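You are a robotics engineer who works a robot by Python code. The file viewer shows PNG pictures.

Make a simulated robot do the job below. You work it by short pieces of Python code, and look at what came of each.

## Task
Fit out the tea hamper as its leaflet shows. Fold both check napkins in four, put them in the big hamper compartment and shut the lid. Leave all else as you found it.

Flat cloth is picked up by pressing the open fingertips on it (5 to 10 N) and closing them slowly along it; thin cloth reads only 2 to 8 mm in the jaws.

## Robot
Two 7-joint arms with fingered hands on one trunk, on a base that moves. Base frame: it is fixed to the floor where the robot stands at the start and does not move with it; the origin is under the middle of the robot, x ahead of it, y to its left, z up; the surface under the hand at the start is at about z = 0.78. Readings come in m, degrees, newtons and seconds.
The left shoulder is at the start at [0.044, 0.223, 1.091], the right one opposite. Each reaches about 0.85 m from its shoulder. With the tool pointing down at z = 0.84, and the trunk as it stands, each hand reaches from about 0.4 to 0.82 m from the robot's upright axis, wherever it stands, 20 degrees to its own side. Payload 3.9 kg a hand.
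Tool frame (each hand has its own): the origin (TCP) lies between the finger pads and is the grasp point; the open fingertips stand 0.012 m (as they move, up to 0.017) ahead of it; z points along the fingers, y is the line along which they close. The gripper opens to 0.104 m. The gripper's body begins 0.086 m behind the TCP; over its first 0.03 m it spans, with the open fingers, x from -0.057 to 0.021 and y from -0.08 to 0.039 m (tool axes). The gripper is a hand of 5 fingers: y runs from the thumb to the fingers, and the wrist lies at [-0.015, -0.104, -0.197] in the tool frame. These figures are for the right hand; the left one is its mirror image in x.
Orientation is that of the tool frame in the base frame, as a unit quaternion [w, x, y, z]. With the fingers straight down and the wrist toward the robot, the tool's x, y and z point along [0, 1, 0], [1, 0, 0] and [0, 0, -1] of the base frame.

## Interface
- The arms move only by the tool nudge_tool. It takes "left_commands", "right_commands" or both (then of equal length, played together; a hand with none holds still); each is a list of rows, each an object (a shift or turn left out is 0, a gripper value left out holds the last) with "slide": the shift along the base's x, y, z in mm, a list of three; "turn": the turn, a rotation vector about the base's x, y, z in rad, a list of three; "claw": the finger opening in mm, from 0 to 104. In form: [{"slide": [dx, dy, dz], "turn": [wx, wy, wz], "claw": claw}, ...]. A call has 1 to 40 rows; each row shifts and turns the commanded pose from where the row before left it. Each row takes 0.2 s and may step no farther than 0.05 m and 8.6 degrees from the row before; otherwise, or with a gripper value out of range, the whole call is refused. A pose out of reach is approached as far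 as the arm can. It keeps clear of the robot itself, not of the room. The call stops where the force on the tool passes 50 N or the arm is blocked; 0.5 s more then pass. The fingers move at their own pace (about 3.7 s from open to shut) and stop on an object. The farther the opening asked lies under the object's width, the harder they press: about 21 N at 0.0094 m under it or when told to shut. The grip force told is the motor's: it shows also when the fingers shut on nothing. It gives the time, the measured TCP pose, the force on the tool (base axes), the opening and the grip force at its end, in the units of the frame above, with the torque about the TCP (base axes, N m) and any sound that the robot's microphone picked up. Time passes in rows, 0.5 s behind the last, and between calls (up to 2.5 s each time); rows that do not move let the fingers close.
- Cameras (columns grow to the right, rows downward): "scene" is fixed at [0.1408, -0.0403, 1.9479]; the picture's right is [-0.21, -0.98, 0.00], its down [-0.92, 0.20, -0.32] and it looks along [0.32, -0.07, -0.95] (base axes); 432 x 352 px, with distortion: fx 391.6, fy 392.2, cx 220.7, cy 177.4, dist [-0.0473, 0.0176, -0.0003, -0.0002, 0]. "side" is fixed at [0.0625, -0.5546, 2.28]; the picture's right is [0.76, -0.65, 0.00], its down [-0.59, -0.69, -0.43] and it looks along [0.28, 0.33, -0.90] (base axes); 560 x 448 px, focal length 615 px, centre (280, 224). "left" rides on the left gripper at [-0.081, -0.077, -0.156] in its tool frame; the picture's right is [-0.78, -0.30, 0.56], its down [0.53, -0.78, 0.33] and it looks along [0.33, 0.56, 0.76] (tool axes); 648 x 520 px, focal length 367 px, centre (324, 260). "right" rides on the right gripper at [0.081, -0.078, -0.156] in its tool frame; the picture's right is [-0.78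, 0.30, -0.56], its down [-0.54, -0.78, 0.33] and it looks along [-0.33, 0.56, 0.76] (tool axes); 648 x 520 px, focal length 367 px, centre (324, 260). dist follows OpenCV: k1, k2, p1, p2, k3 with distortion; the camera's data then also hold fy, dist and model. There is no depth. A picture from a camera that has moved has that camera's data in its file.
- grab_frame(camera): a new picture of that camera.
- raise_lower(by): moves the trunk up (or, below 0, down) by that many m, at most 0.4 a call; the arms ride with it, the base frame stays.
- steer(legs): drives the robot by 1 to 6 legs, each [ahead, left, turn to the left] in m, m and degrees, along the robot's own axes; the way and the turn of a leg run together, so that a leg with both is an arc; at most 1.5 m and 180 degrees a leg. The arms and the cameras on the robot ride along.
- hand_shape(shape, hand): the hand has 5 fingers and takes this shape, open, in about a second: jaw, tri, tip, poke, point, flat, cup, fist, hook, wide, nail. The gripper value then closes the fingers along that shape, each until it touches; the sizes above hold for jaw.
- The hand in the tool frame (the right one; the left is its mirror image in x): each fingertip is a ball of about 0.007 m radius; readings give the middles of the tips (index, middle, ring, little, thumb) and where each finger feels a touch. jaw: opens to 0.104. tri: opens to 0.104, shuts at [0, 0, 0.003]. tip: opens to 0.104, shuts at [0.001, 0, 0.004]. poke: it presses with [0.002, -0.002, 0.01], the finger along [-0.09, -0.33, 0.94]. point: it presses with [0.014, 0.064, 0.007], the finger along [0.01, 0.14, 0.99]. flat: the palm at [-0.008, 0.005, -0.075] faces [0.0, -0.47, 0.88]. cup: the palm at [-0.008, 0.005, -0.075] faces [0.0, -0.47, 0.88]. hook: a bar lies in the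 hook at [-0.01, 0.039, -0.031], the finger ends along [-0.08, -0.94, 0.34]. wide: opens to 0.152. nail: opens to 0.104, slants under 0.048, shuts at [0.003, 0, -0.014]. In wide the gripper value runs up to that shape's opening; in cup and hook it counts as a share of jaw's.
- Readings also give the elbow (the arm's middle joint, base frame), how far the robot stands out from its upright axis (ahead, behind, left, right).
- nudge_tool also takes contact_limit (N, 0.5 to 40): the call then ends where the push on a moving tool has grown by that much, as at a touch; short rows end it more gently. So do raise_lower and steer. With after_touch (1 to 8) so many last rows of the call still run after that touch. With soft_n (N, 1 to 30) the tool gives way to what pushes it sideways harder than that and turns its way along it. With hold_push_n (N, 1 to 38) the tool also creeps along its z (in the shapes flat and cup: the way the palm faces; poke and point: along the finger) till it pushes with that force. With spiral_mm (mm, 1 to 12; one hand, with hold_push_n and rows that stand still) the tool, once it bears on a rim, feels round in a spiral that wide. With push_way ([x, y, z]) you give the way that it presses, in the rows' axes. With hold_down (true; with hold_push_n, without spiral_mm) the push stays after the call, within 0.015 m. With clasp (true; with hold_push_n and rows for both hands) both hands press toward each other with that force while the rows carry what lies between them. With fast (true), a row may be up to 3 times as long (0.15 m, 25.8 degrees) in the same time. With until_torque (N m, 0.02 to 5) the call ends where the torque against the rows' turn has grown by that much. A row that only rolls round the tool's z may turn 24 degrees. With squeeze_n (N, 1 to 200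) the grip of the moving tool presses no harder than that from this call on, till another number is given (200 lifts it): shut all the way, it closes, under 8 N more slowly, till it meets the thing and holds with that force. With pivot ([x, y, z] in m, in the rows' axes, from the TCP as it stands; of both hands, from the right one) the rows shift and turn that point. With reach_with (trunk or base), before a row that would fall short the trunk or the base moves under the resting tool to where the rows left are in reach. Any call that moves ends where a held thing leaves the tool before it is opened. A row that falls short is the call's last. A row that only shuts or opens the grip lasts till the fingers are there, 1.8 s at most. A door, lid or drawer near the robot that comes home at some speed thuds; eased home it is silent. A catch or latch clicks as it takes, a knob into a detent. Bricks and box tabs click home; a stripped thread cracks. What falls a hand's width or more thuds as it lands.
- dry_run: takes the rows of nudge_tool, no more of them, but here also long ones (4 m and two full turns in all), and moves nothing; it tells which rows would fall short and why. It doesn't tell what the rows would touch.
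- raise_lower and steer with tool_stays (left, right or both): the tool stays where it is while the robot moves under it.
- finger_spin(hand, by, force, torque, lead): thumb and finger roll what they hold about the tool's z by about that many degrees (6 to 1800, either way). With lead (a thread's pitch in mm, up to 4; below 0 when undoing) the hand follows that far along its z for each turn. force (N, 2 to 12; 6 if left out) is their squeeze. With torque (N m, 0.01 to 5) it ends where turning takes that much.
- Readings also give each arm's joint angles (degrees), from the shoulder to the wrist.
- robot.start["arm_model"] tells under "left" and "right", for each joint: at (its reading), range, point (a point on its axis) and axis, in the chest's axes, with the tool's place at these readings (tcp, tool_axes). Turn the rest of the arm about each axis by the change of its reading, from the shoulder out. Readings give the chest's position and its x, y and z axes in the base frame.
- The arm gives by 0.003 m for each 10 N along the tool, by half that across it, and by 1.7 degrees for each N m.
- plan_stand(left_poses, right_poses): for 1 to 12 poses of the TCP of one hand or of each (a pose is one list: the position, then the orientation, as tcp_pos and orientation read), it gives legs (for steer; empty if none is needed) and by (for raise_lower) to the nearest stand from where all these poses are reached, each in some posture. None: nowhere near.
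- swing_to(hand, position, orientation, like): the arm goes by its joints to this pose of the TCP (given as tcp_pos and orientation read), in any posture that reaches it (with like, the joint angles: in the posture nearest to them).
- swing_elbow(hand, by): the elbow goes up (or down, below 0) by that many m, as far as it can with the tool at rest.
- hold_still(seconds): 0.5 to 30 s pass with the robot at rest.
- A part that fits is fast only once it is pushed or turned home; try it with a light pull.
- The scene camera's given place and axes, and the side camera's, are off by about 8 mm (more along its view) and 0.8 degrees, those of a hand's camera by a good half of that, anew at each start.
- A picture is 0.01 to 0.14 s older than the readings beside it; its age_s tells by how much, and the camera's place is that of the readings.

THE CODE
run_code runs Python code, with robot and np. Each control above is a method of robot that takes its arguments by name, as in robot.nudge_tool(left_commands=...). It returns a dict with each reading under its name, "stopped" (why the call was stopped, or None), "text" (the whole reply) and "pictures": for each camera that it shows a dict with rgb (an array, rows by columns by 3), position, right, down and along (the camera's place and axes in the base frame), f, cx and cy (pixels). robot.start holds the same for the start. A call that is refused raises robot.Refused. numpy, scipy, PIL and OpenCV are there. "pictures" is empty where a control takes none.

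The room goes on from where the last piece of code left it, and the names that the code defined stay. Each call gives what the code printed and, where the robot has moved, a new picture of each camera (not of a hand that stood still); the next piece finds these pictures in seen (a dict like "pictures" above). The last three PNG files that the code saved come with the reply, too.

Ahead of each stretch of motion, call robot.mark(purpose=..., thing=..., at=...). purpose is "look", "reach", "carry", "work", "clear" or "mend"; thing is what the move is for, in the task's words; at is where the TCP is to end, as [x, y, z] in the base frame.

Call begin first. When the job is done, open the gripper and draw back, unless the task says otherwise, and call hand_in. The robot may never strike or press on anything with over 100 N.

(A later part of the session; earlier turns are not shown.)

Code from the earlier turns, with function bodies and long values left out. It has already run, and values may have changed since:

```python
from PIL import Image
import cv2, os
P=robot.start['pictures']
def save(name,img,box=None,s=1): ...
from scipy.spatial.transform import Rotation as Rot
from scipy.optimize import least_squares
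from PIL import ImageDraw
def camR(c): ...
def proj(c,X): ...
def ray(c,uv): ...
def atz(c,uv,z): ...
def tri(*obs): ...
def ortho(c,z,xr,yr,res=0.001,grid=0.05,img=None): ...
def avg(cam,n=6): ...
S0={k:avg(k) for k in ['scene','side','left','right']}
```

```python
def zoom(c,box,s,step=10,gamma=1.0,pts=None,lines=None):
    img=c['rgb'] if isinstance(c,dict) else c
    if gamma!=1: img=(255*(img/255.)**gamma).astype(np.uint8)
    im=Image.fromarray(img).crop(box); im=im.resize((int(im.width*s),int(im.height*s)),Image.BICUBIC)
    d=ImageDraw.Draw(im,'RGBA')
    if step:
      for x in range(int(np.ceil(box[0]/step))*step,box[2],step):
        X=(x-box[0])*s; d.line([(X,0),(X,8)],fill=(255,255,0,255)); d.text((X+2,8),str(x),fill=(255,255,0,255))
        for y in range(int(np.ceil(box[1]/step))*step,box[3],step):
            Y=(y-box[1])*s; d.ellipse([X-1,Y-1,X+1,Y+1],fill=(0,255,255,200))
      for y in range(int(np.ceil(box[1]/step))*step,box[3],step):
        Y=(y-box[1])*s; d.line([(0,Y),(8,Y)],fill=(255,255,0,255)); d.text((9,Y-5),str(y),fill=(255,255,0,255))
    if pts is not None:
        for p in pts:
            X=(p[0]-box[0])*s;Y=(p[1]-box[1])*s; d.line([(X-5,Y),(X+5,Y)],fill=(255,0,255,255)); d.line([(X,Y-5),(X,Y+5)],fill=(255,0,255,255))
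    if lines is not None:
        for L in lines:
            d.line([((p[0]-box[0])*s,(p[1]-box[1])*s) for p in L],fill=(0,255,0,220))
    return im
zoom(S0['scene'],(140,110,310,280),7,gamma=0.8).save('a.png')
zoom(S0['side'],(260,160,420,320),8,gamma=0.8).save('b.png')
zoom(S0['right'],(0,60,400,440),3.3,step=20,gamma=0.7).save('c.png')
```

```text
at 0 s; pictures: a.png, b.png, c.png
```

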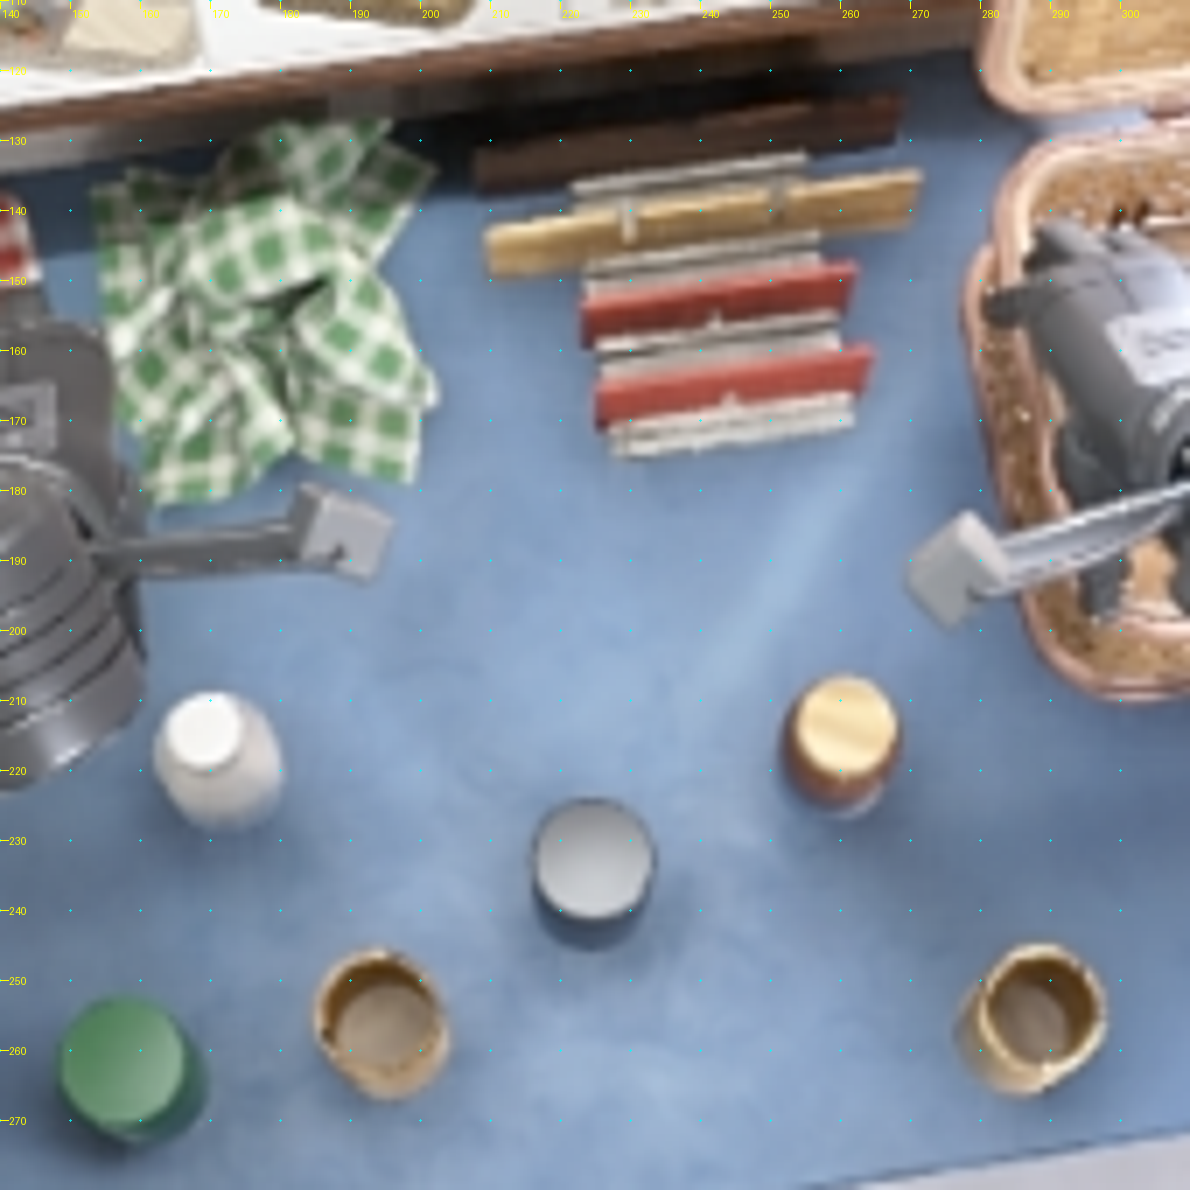

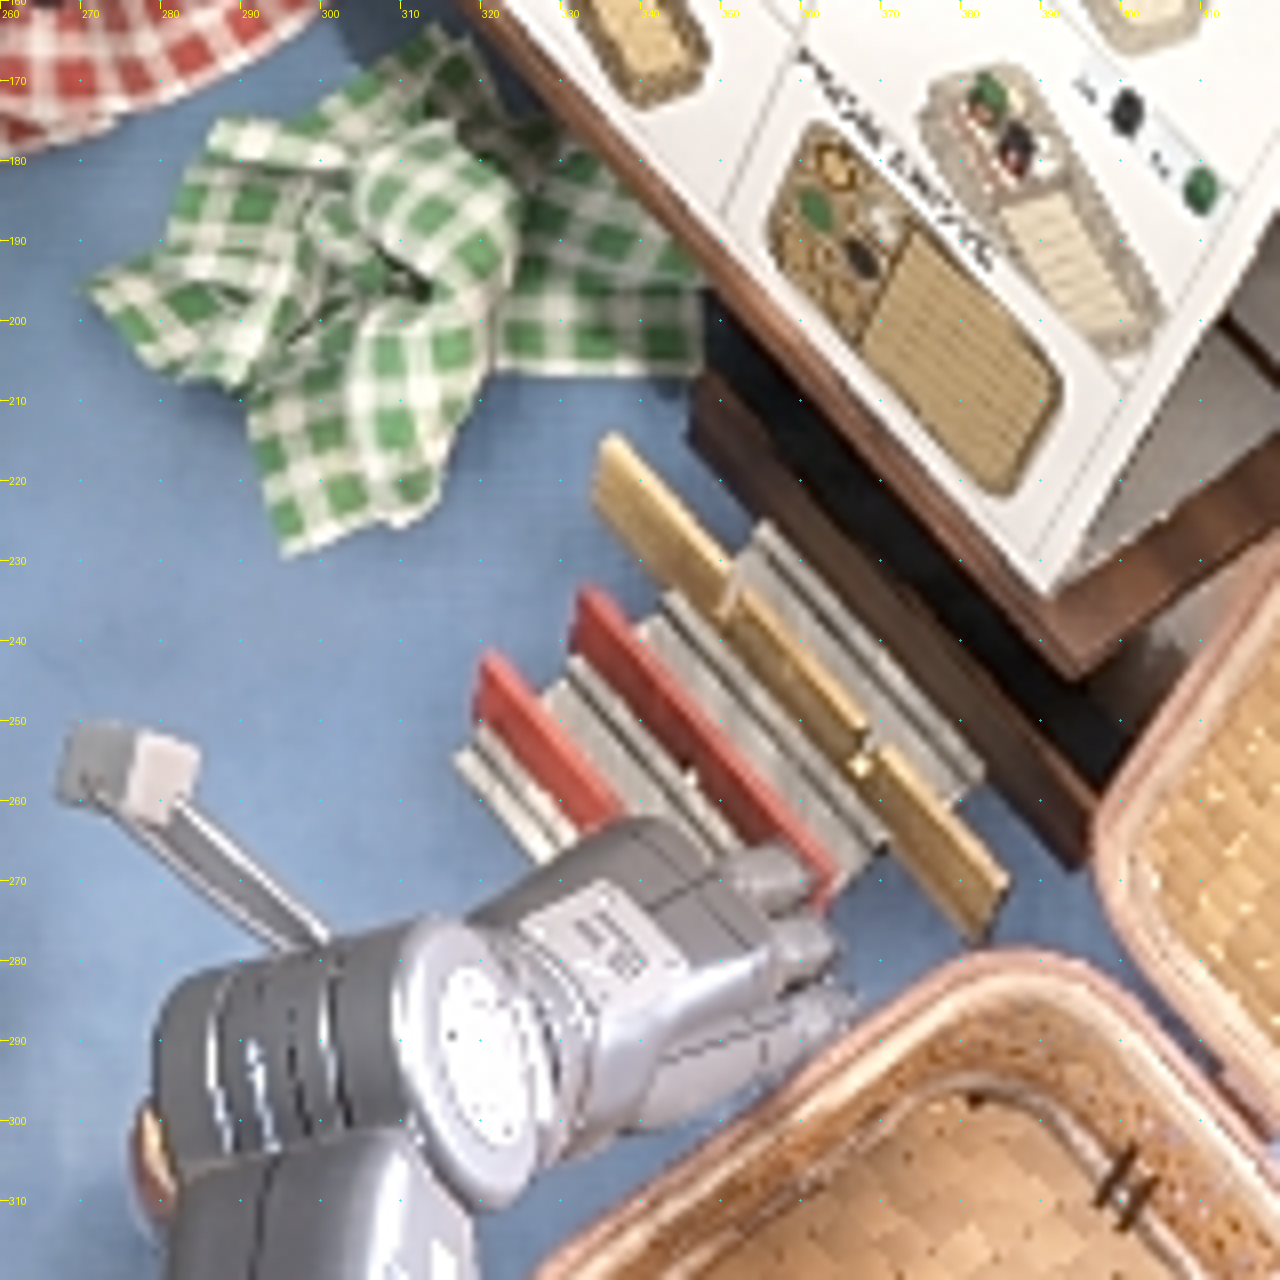

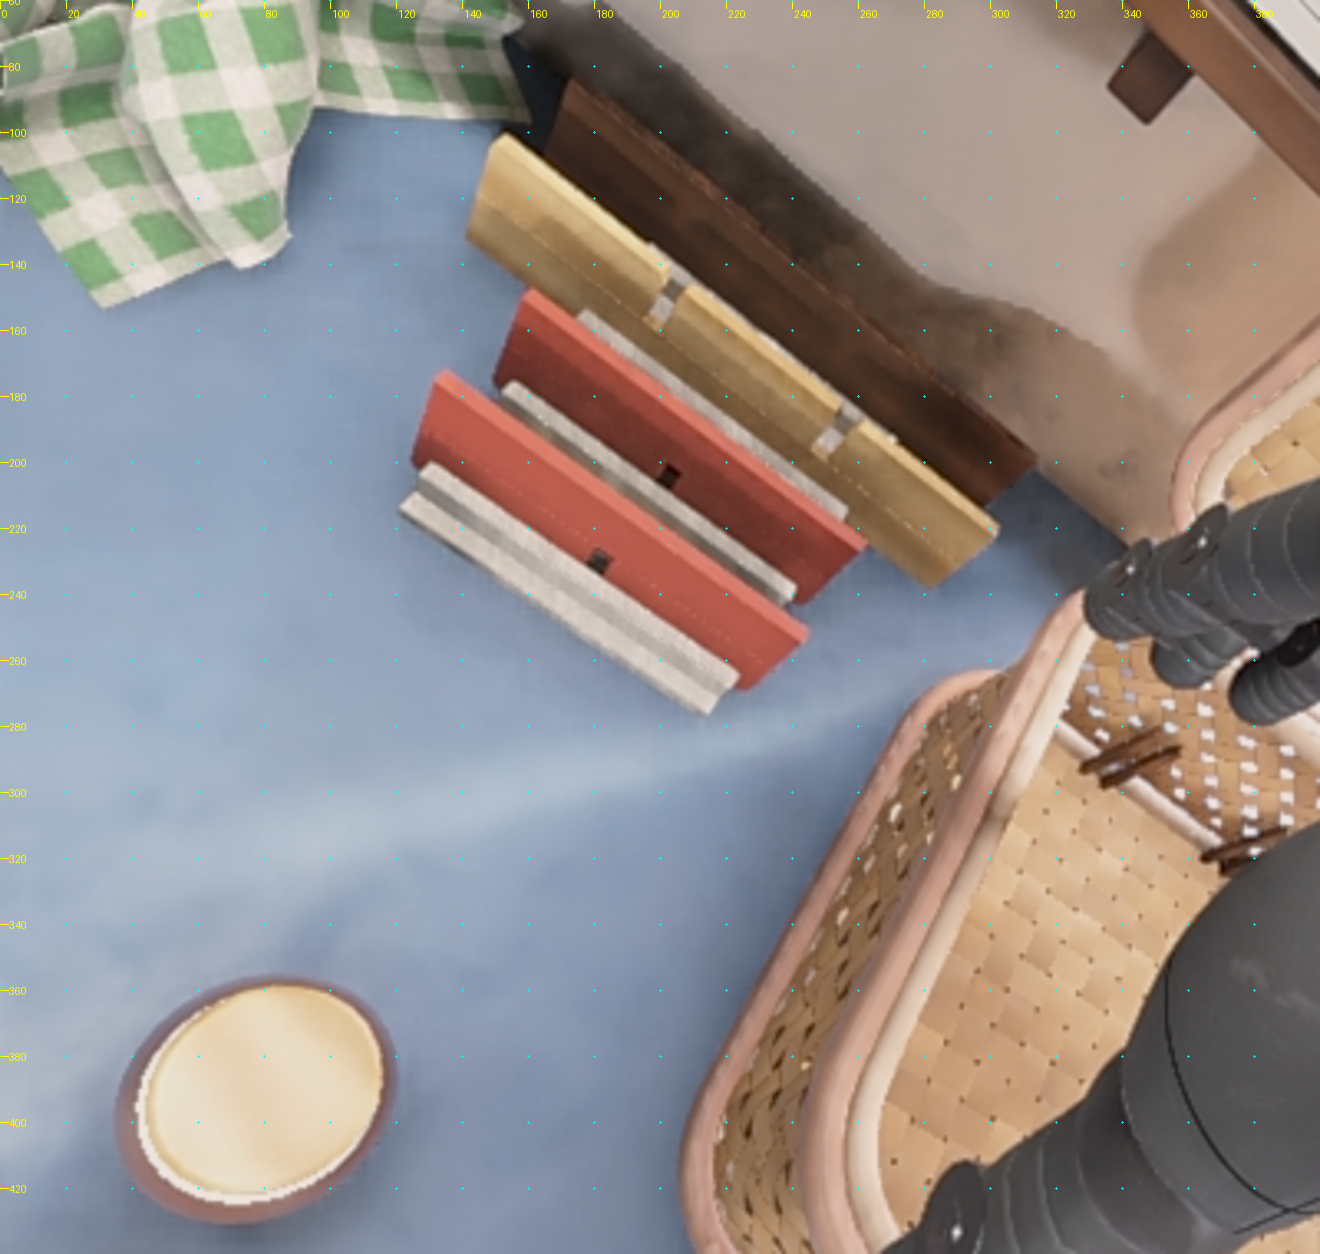

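```python
zoom(S0['left'],(330,0,648,480),2.8,step=20,gamma=0.7).save('a.png')
zoom(S0['side'],(110,190,290,380),7,gamma=0.8).save('b.png')
zoom(S0['scene'],(265,45,432,225),7,gamma=1.0).save('c.png')
```

```text
at 0 s; pictures: a.png, b.png, c.png
```

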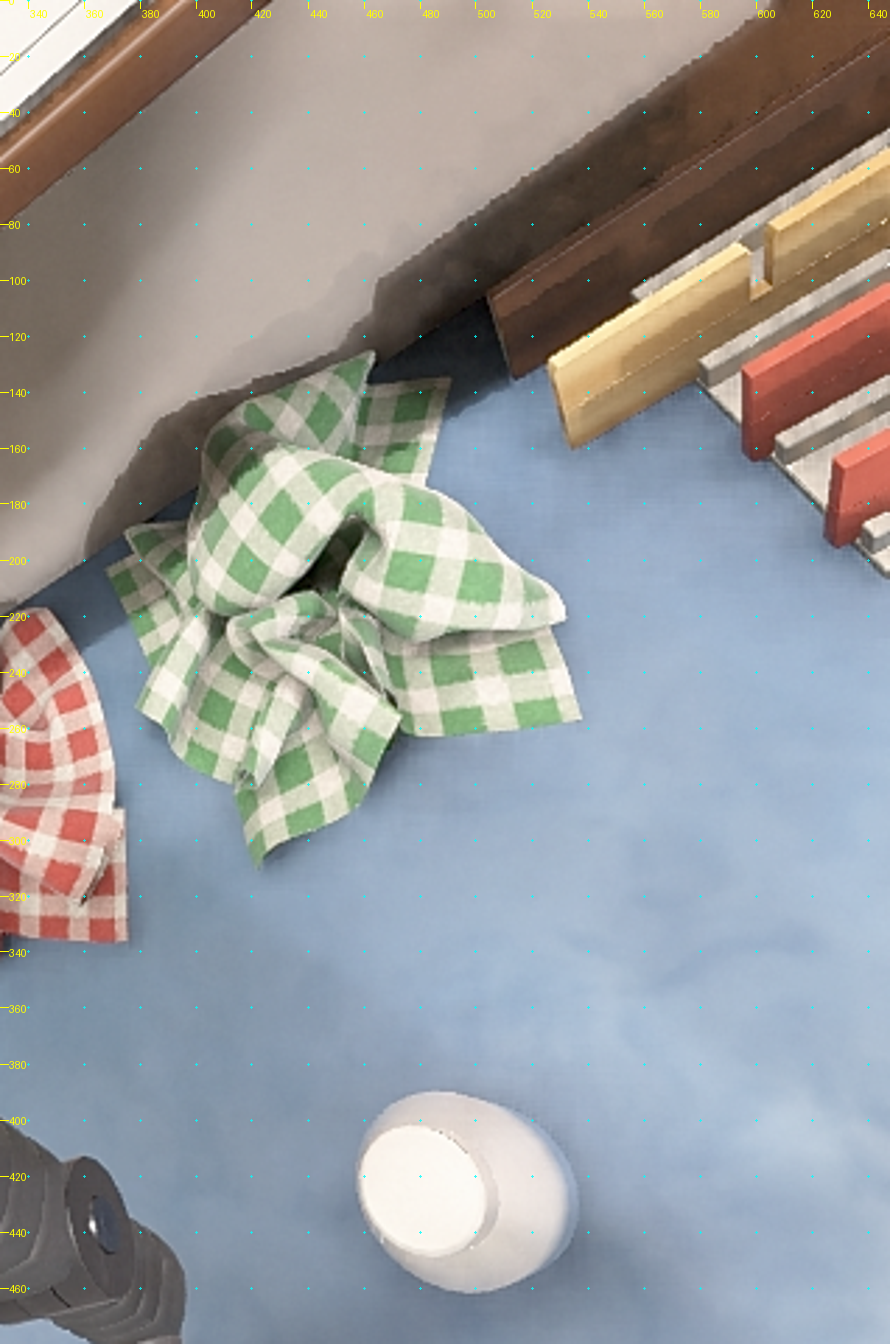

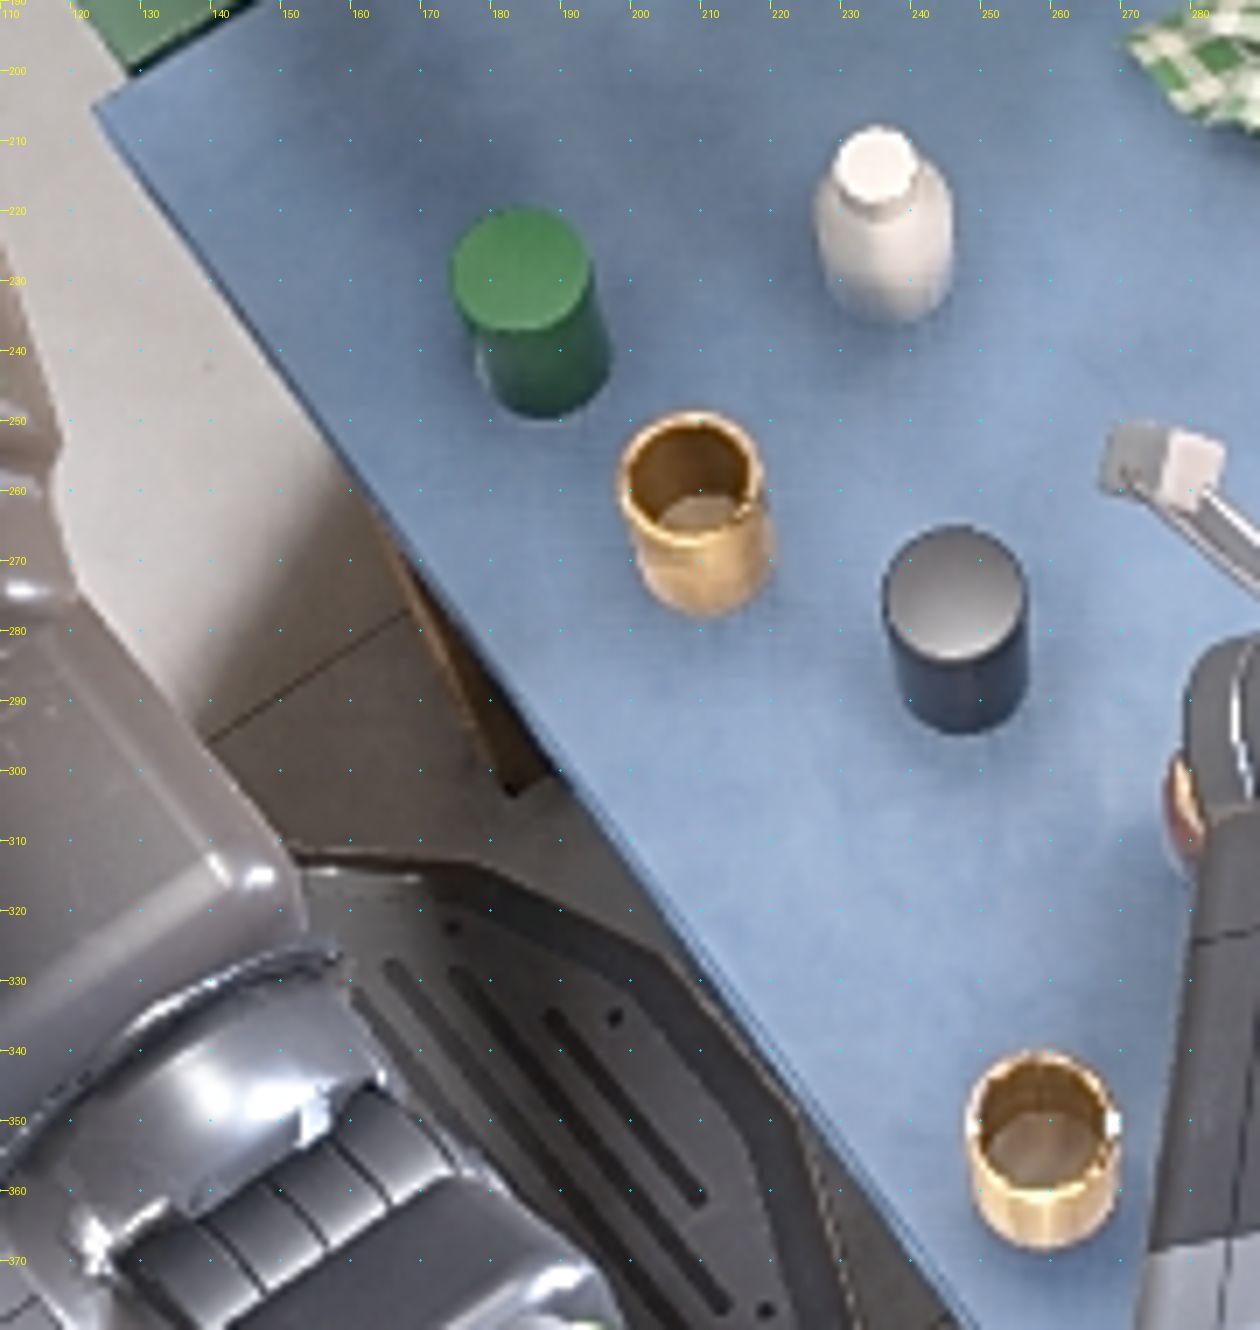

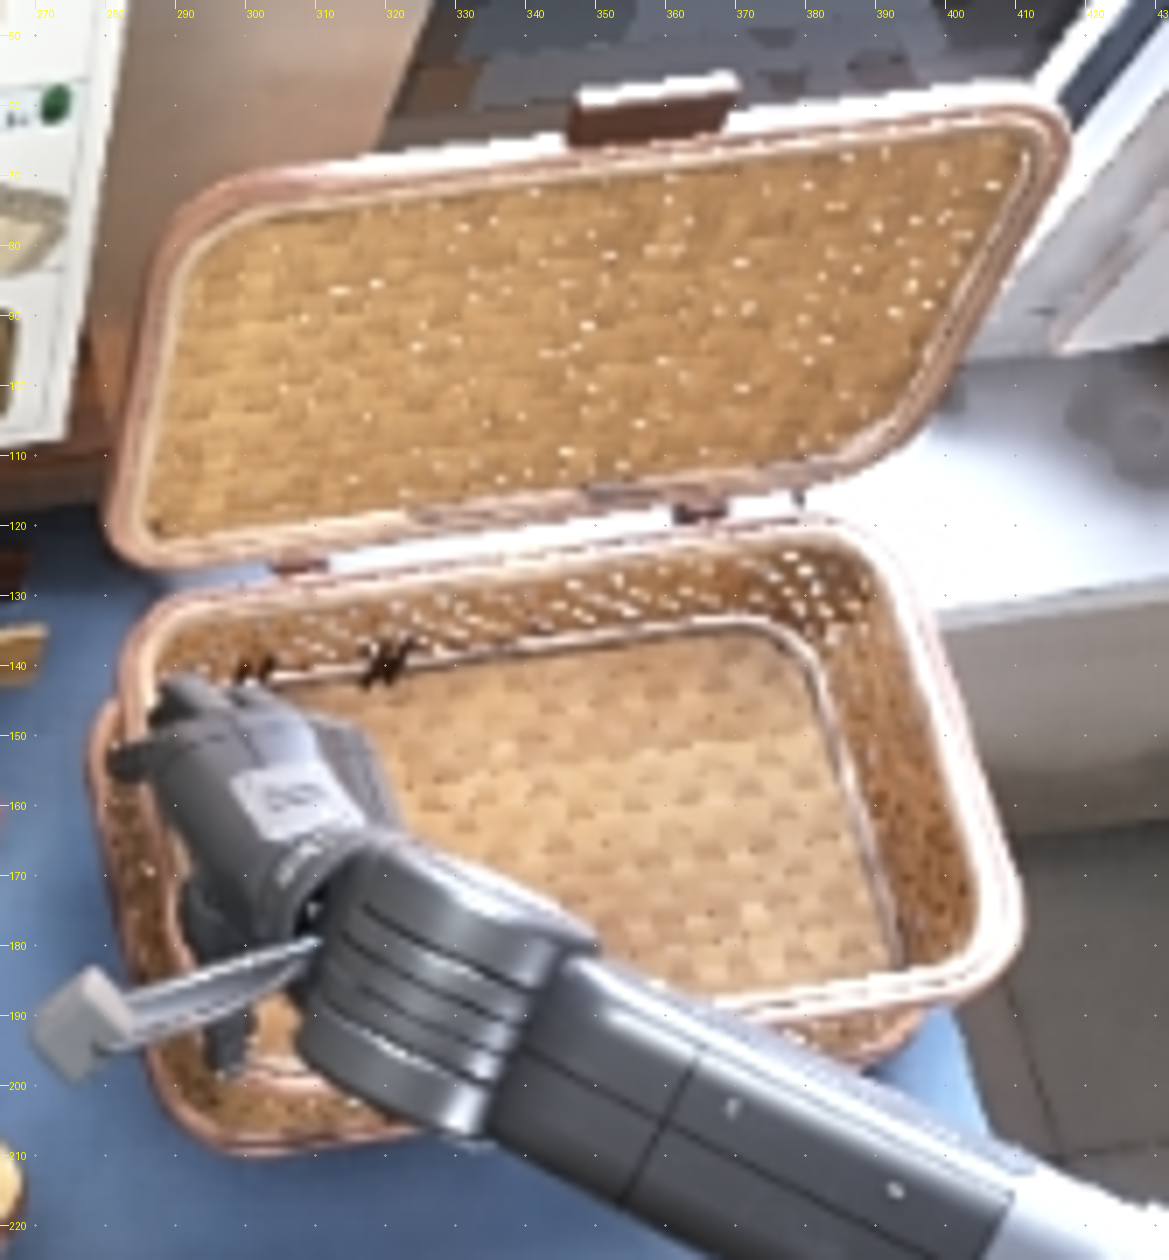

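```python
obs={
'gA':{'scene':(199.0,178.9),'side':(295.4,229.6),'right':(31.2,153.3),'left':(537.5,256.8)},
'gB':{'scene':(202.6,134.4),'side':(347.9,207),'right':(160.9,97),'left':(490.7,135)},
'yL':{'scene':(209.4,143.1),'side':(336.4,214.8),'right':(151.5,101.8),'left':(527.5,129.3)},
'yR':{'scene':(271.6,134.9),'side':(385.8,270.1),'right':(302.1,220.9)},
'r2L':{'side':(333.4,233.4),'right':(160.3,148.5),'left':(596.8,131.8),'scene':(223,153.4)},
'r1L':{'side':(321.1,241.6),'right':(133.6,173),'left':(629.3,163.9),'scene':(225,165)},
'r1R':{'right':(244.5,252.4),'scene':(264.7,159.6)},
'r2R':{'right':(262.4,225.2),'scene':(262.4,147.7)},
'dL':{'right':(173.5,84.5),'left':(505.5,105),'scene':(207.6,131.7),'side':(348.3,207)},
'dR':{'right':(314,198.5),'scene':(269.3,123.8)},
'yLb':{'right':(141,131.5),'left':(534.5,160),'side':(333.9,222.3)},
'yRb':{'right':(282,238.2),'side':(382.2,277.6)},
'rackNL':{'right':(120.8,214),'side':(316.6,255),'scene':(227.2,175.3)},
'rackNR':{'right':(214.6,276.4),'scene':(262,170.8)},
'bottle':{'scene':(169.1,214.3),'side':(235,213.6),'left':(481,425)},
'jar':{'scene':(260.9,213.4),'right':(80.3,389.7)},
'green':{'scene':(157.4,261.4),'side':(184.4,228.3)},
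'grey':{'scene':(224.9,232.9),'side':(246.4,274.9)},
'cupL':{'scene':(194.3,254.6),'side':(208.6,258.3)},
'cupR':{'scene':(288.9,254),'side':(259,350.1)},
'tabNL':{'side':(123.1,205.4),'scene':(96.7,303)},
'lfTL':{'scene':(76,35.8),'side':(297.6,9)},
'lfTR':{'scene':(288,10.3),'side':(441.2,150)},
'lfBL':{'scene':(115.3,128.3),'side':(277,109),'left':(171.5,177.5)},
'lfBR':{'scene':(274.3,107.5),'side':(390.8,234.5),'right':(416,100)},
'tabL':{'scene':(347.6,58.6),'side':(482.5,267.5)},
'tabR':{'scene':(370.5,56.5),'side':(503.8,288.8)},
'rib1':{'scene':(302.8,139.3),'side':(402.8,305.6),'right':(353.5,284)},
}
def adj(c,p):
    c=dict(c); R=camR(c); R2=R@Rot.from_rotvec(p[3:]).as_matrix().T
    c['position']=np.array(c['position'])+p[:3]; c['right'],c['down'],c['along']=R2; return c
names=['scene','side','left','right']; keys=list(obs)
X0=np.array([tri(*[(S0[k],np.array(u)) for k,u in obs[n].items()])[0] for n in keys])
def res(v):
    cs={k:adj(S0[k],v[6*i:6*i+6]) for i,k in enumerate(names)}
    X=v[24:].reshape(-1,3); r=[]
    for j,n in enumerate(keys):
        for k,u in obs[n].items(): r+=list((proj(cs[k],X[j])[0]-u)/(0.5 if k in('scene','side') else 0.7))
    for i,k in enumerate(names):
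        s=1 if i<2 else 0.55
        r+=list(v[6*i:6*i+3]/(0.006*s))+list(v[6*i+3:6*i+6]/(np.radians(0.5)*s))
    r.append((X[keys.index('tabNL')][2]-0.78)/0.004); r.append((X[keys.index('gA')][2]-0.783)/0.004)
    return np.array(r)
sol=least_squares(res,np.r_[np.zeros(24),X0.ravel()],loss='soft_l1')
CA={k:sol.x[6*i:6*i+6] for i,k in enumerate(names)}
for k in names: print(k,CA[k][:3],np.degrees(CA[k][3:]))
C0={k:adj(S0[k],CA[k]) for k in names}
PT={}
for n in keys:
    X,e=tri(*[(C0[k],np.array(u)) for k,u in obs[n].items()]); PT[n]=sol.x[24:].reshape(-1,3)[keys.index(n)]; print(n,PT[n],e)
```

```text
scene [ 0.0044 -0.0045  0.0077] [-0.0201 -0.1086  0.2927]
side [-0.0015  0.0017 -0.0051] [-0.2264 -0.0206 -0.1439]
left [ 0.0017  0.0058 -0.0071] [ 0.0437 -0.0707  0.1108]
right [-0.0028 -0.0031  0.0048] [-0.0496  0.0307 -0.0953]
gA [ 0.5467 -0.0596  0.7822] [[-0.1, 0.4], [0.3, -0.1], [-0.1, -0.1], [0.1, -0.5]]
gB [ 0.6994 -0.1012  0.7809] [[-0.1, -0.3], [-0.2, 0.1], [-0.3, 0.3], [0.2, -0.2]]
yL [ 0.638  -0.1145  0.8364] [[0.2, -0.0], [-0.0, -0.2], [-0.0, 0.2], [-0.3, 0.4]]
yR [ 0.6246 -0.3094  0.8378] [[-0.2, -0.0], [-0.1, 0.4], [0.3, -0.5]]
r2L [ 0.596  -0.1485  0.8365] [[-0.0, -0.2], [-0.3, 0.3], [0.1, 0.4], [0.2, -0.1]]
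r1L [ 0.5561 -0.1456  0.8371] [[0.1, -0.1], [0.0, -0.0], [0.0, 0.0], [0.0, 0.1]]
r1R [ 0.5494 -0.2688  0.8348] [[0.1, 0.0], [-0.0, 0.0]]
r2R [ 0.589  -0.2715  0.836 ] [[-0.0, -0.0], [0.0, -0.0]]
dL [ 0.6783 -0.1168  0.8343] [[0.5, 0.1], [-0.1, 0.8], [0.3, 0.0], [-0.1, -0.4]]
dR [ 0.6634 -0.3114  0.8382] [[0.4, 0.3], [-0.2, 0.0]]
yLb [ 0.6356 -0.1134  0.7877] [[-0.2, -0.4], [-0.6, -0.3], [-0.0, 0.4]]
yRb [ 0.6224 -0.3094  0.7891] [[-0.0, -0.5], [-0.0, 0.2]]
rackNL [ 0.5409 -0.1504  0.7812] [[-0.2, 0.0], [0.2, -0.2], [0.1, 0.2]]
rackNR [ 0.5312 -0.2609  0.788 ] [[-0.1, -0.0], [0.0, -0.0]]
bottle [0.4297 0.0437 0.8743] [[0.1, 0.2], [0.1, -0.1], [-0.2, -0.2]]
jar [ 0.3801 -0.2125  0.8667] [[0.1, 0.1], [-0.1, -0.5]]
green [0.3087 0.0985 0.8653] [[-0.0, -0.1], [-0.1, 0.1]]
grey [ 0.348  -0.0999  0.8639] [[-0.0, -0.1], [-0.1, 0.1]]
cupL [ 0.306  -0.0042  0.861 ] [[0.0, 0.1], [0.1, -0.1]]
cupR [ 0.2532 -0.2614  0.8611] [[-0.0, -0.0], [-0.0, 0.0]]
tabNL [0.2392 0.3008 0.7809] [[0.2, -0.1], [-0.0, 0.2]]
lfTL [0.6959 0.1253 1.3337] [[-0.0, -0.0], [-0.0, 0.0]]
lfTR [ 0.6708 -0.2937  1.3315] [[-0.0, -0.1], [-0.1, 0.1]]
lfBL [0.6428 0.1291 1.038 ] [[0.2, -0.4], [-0.3, 0.0], [0.3, 0.6]]
lfBR [ 0.6158 -0.2896  1.0357] [[-0.1, -0.1], [-0.0, 0.1], [0.3, 0.2]]
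tabL [ 0.6612 -0.4799  1.1313] [[0.1, 0.4], [0.3, -0.5]]
tabR [ 0.6559 -0.5373  1.1347] [[-0.0, -0.2], [-0.1, 0.2]]
rib1 [ 0.5917 -0.4009  0.8366] [[-0.4, -0.3], [-0.1, 0.3], [0.5, 0.6]]
at 0 s; pictures: none, as the robot has not moved
```

```python
for k,uv in [('left',(468,127)),('left',(500,107)),('left',(332,214)),('left',(385,182)),('right',(316,204)),('right',(340,223))]:
    print(k,uv,atz(C0[k],uv,0.78))
zoom(S0['side'],(370,190,450,270),12,gamma=0.6).save('a.png')
zoom(S0['right'],(270,0,648,260),3.4,step=20,gamma=0.7).save('b.png')
zoom(S0['left'],(120,0,450,330),3.6,step=20,gamma=0.6).save('c.png')
```

```text
left (468, 127) [ 0.7295 -0.0891  0.78  ]
left (500, 107) [ 0.7256 -0.1281  0.78  ]
left (332, 214) [0.7467 0.1143 0.78  ]
left (385, 182) [0.7366 0.0283 0.78  ]
right (316, 204) [ 0.7113 -0.3352  0.78  ]
right (340, 223) [ 0.7094 -0.381   0.78  ]
at 0 s; pictures: a.png, b.png, c.png
```

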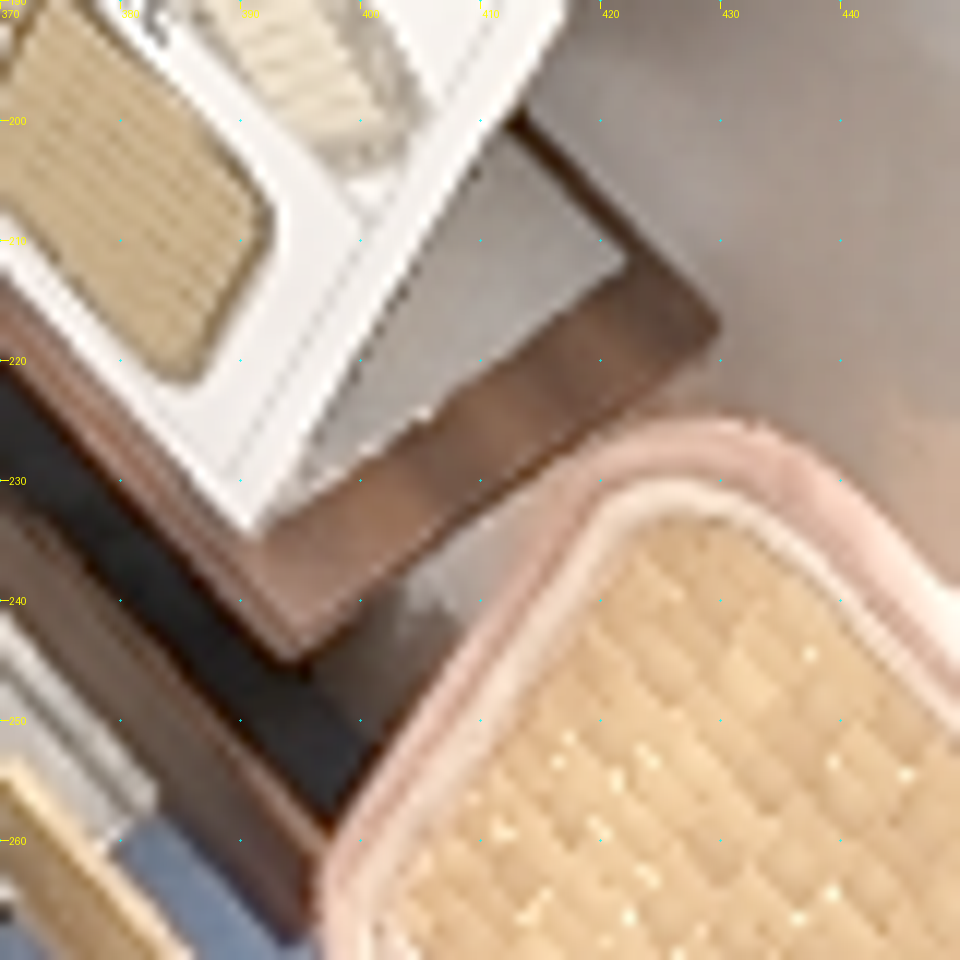

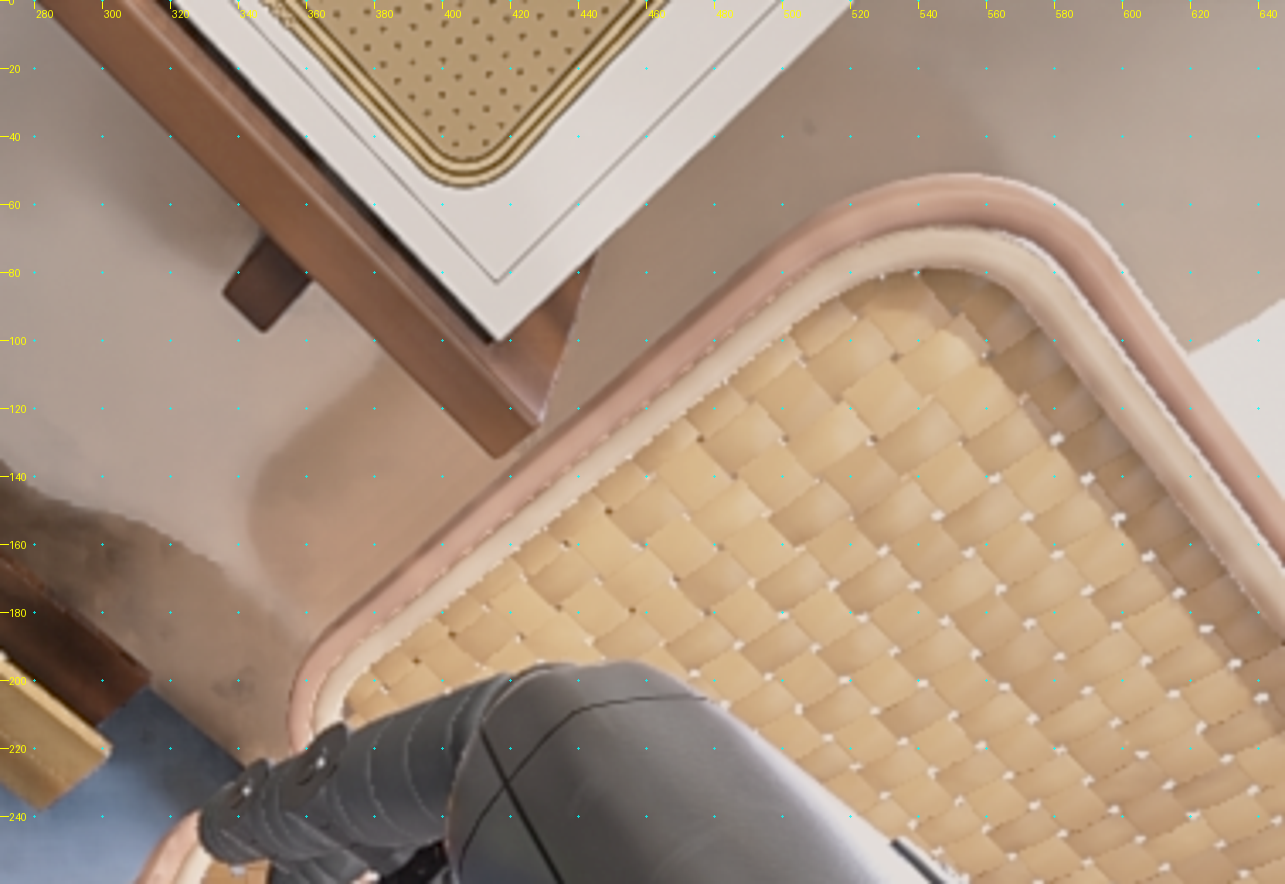

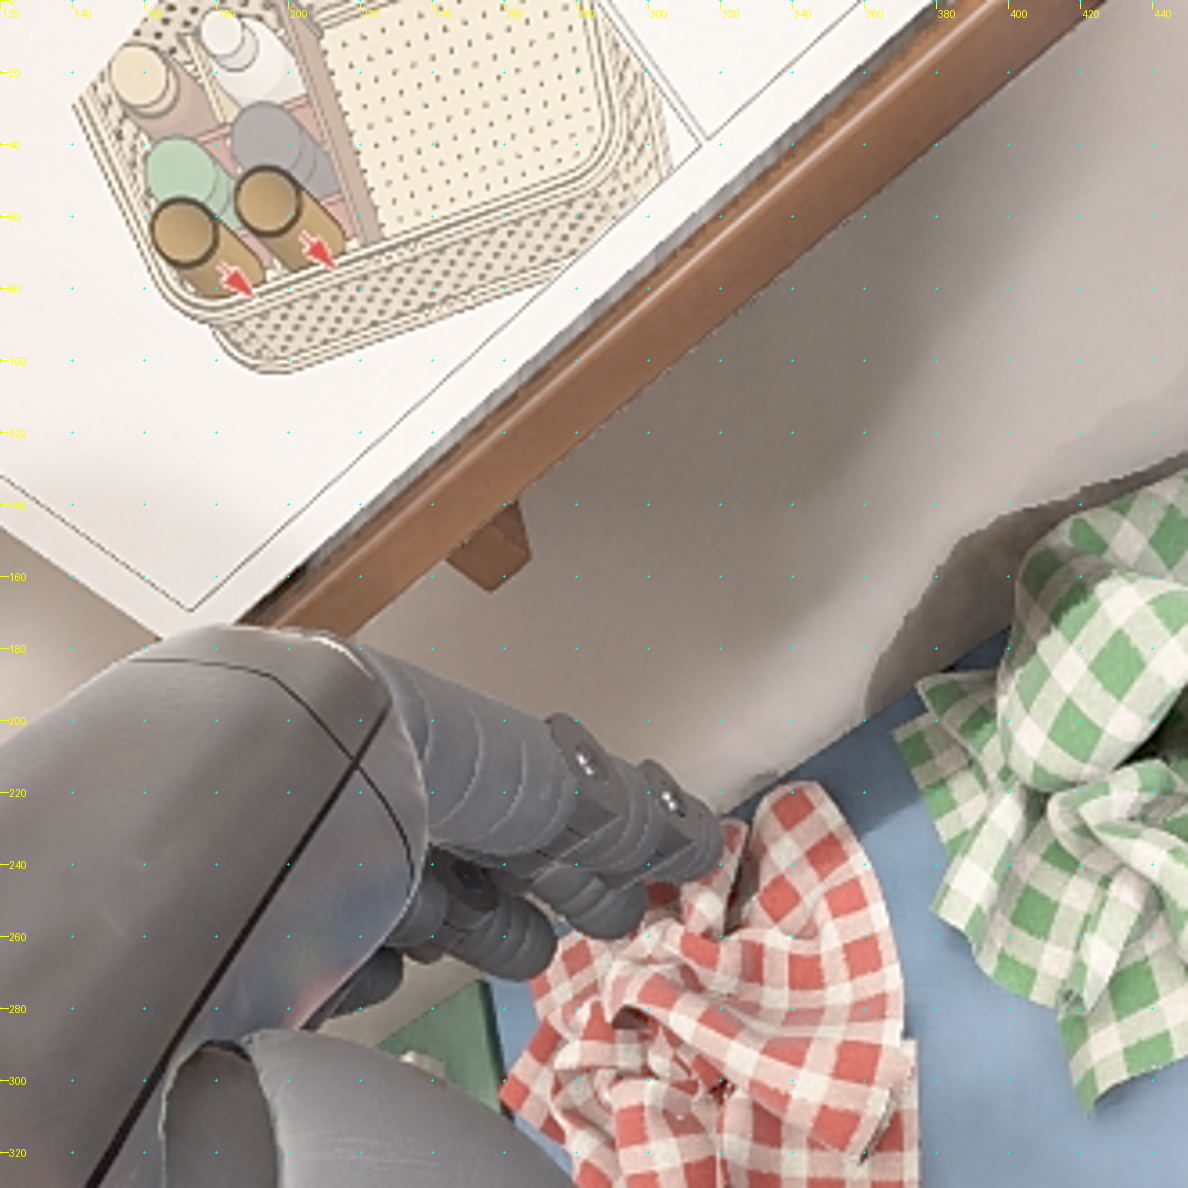

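```python
print(tri((C0['side'],np.array((394.3,244.3))),(C0['right'],np.array((429,125)))))
print(atz(C0['side'],(430,217),1.033))
for z in (0.90,):
    ims=[ortho(C0[k],z,(0.32,0.66),(-0.72,-0.26),0.0007,0.02) for k in('scene','side','right')]
W=Image.new('RGB',(ims[0].width*2,ims[0].height*2))
for i,im in enumerate(ims): W.paste(im,((i%2)*im.width,(i//2)*im.height))
W.save('a.png')
zoom(S0['right'],(190,220,520,520),4,step=20,gamma=0.8).save('b.png')
zoom(S0['side'],(315,270,500,448),7,step=10,gamma=1).save('c.png')
```

```text
(array([ 0.6076, -0.3092,  1.0322]), [[-0.1, -0.8], [0.4, 2.4]])
[ 0.7146 -0.316   1.033 ]
at 0 s; pictures: a.png, b.png, c.png
```

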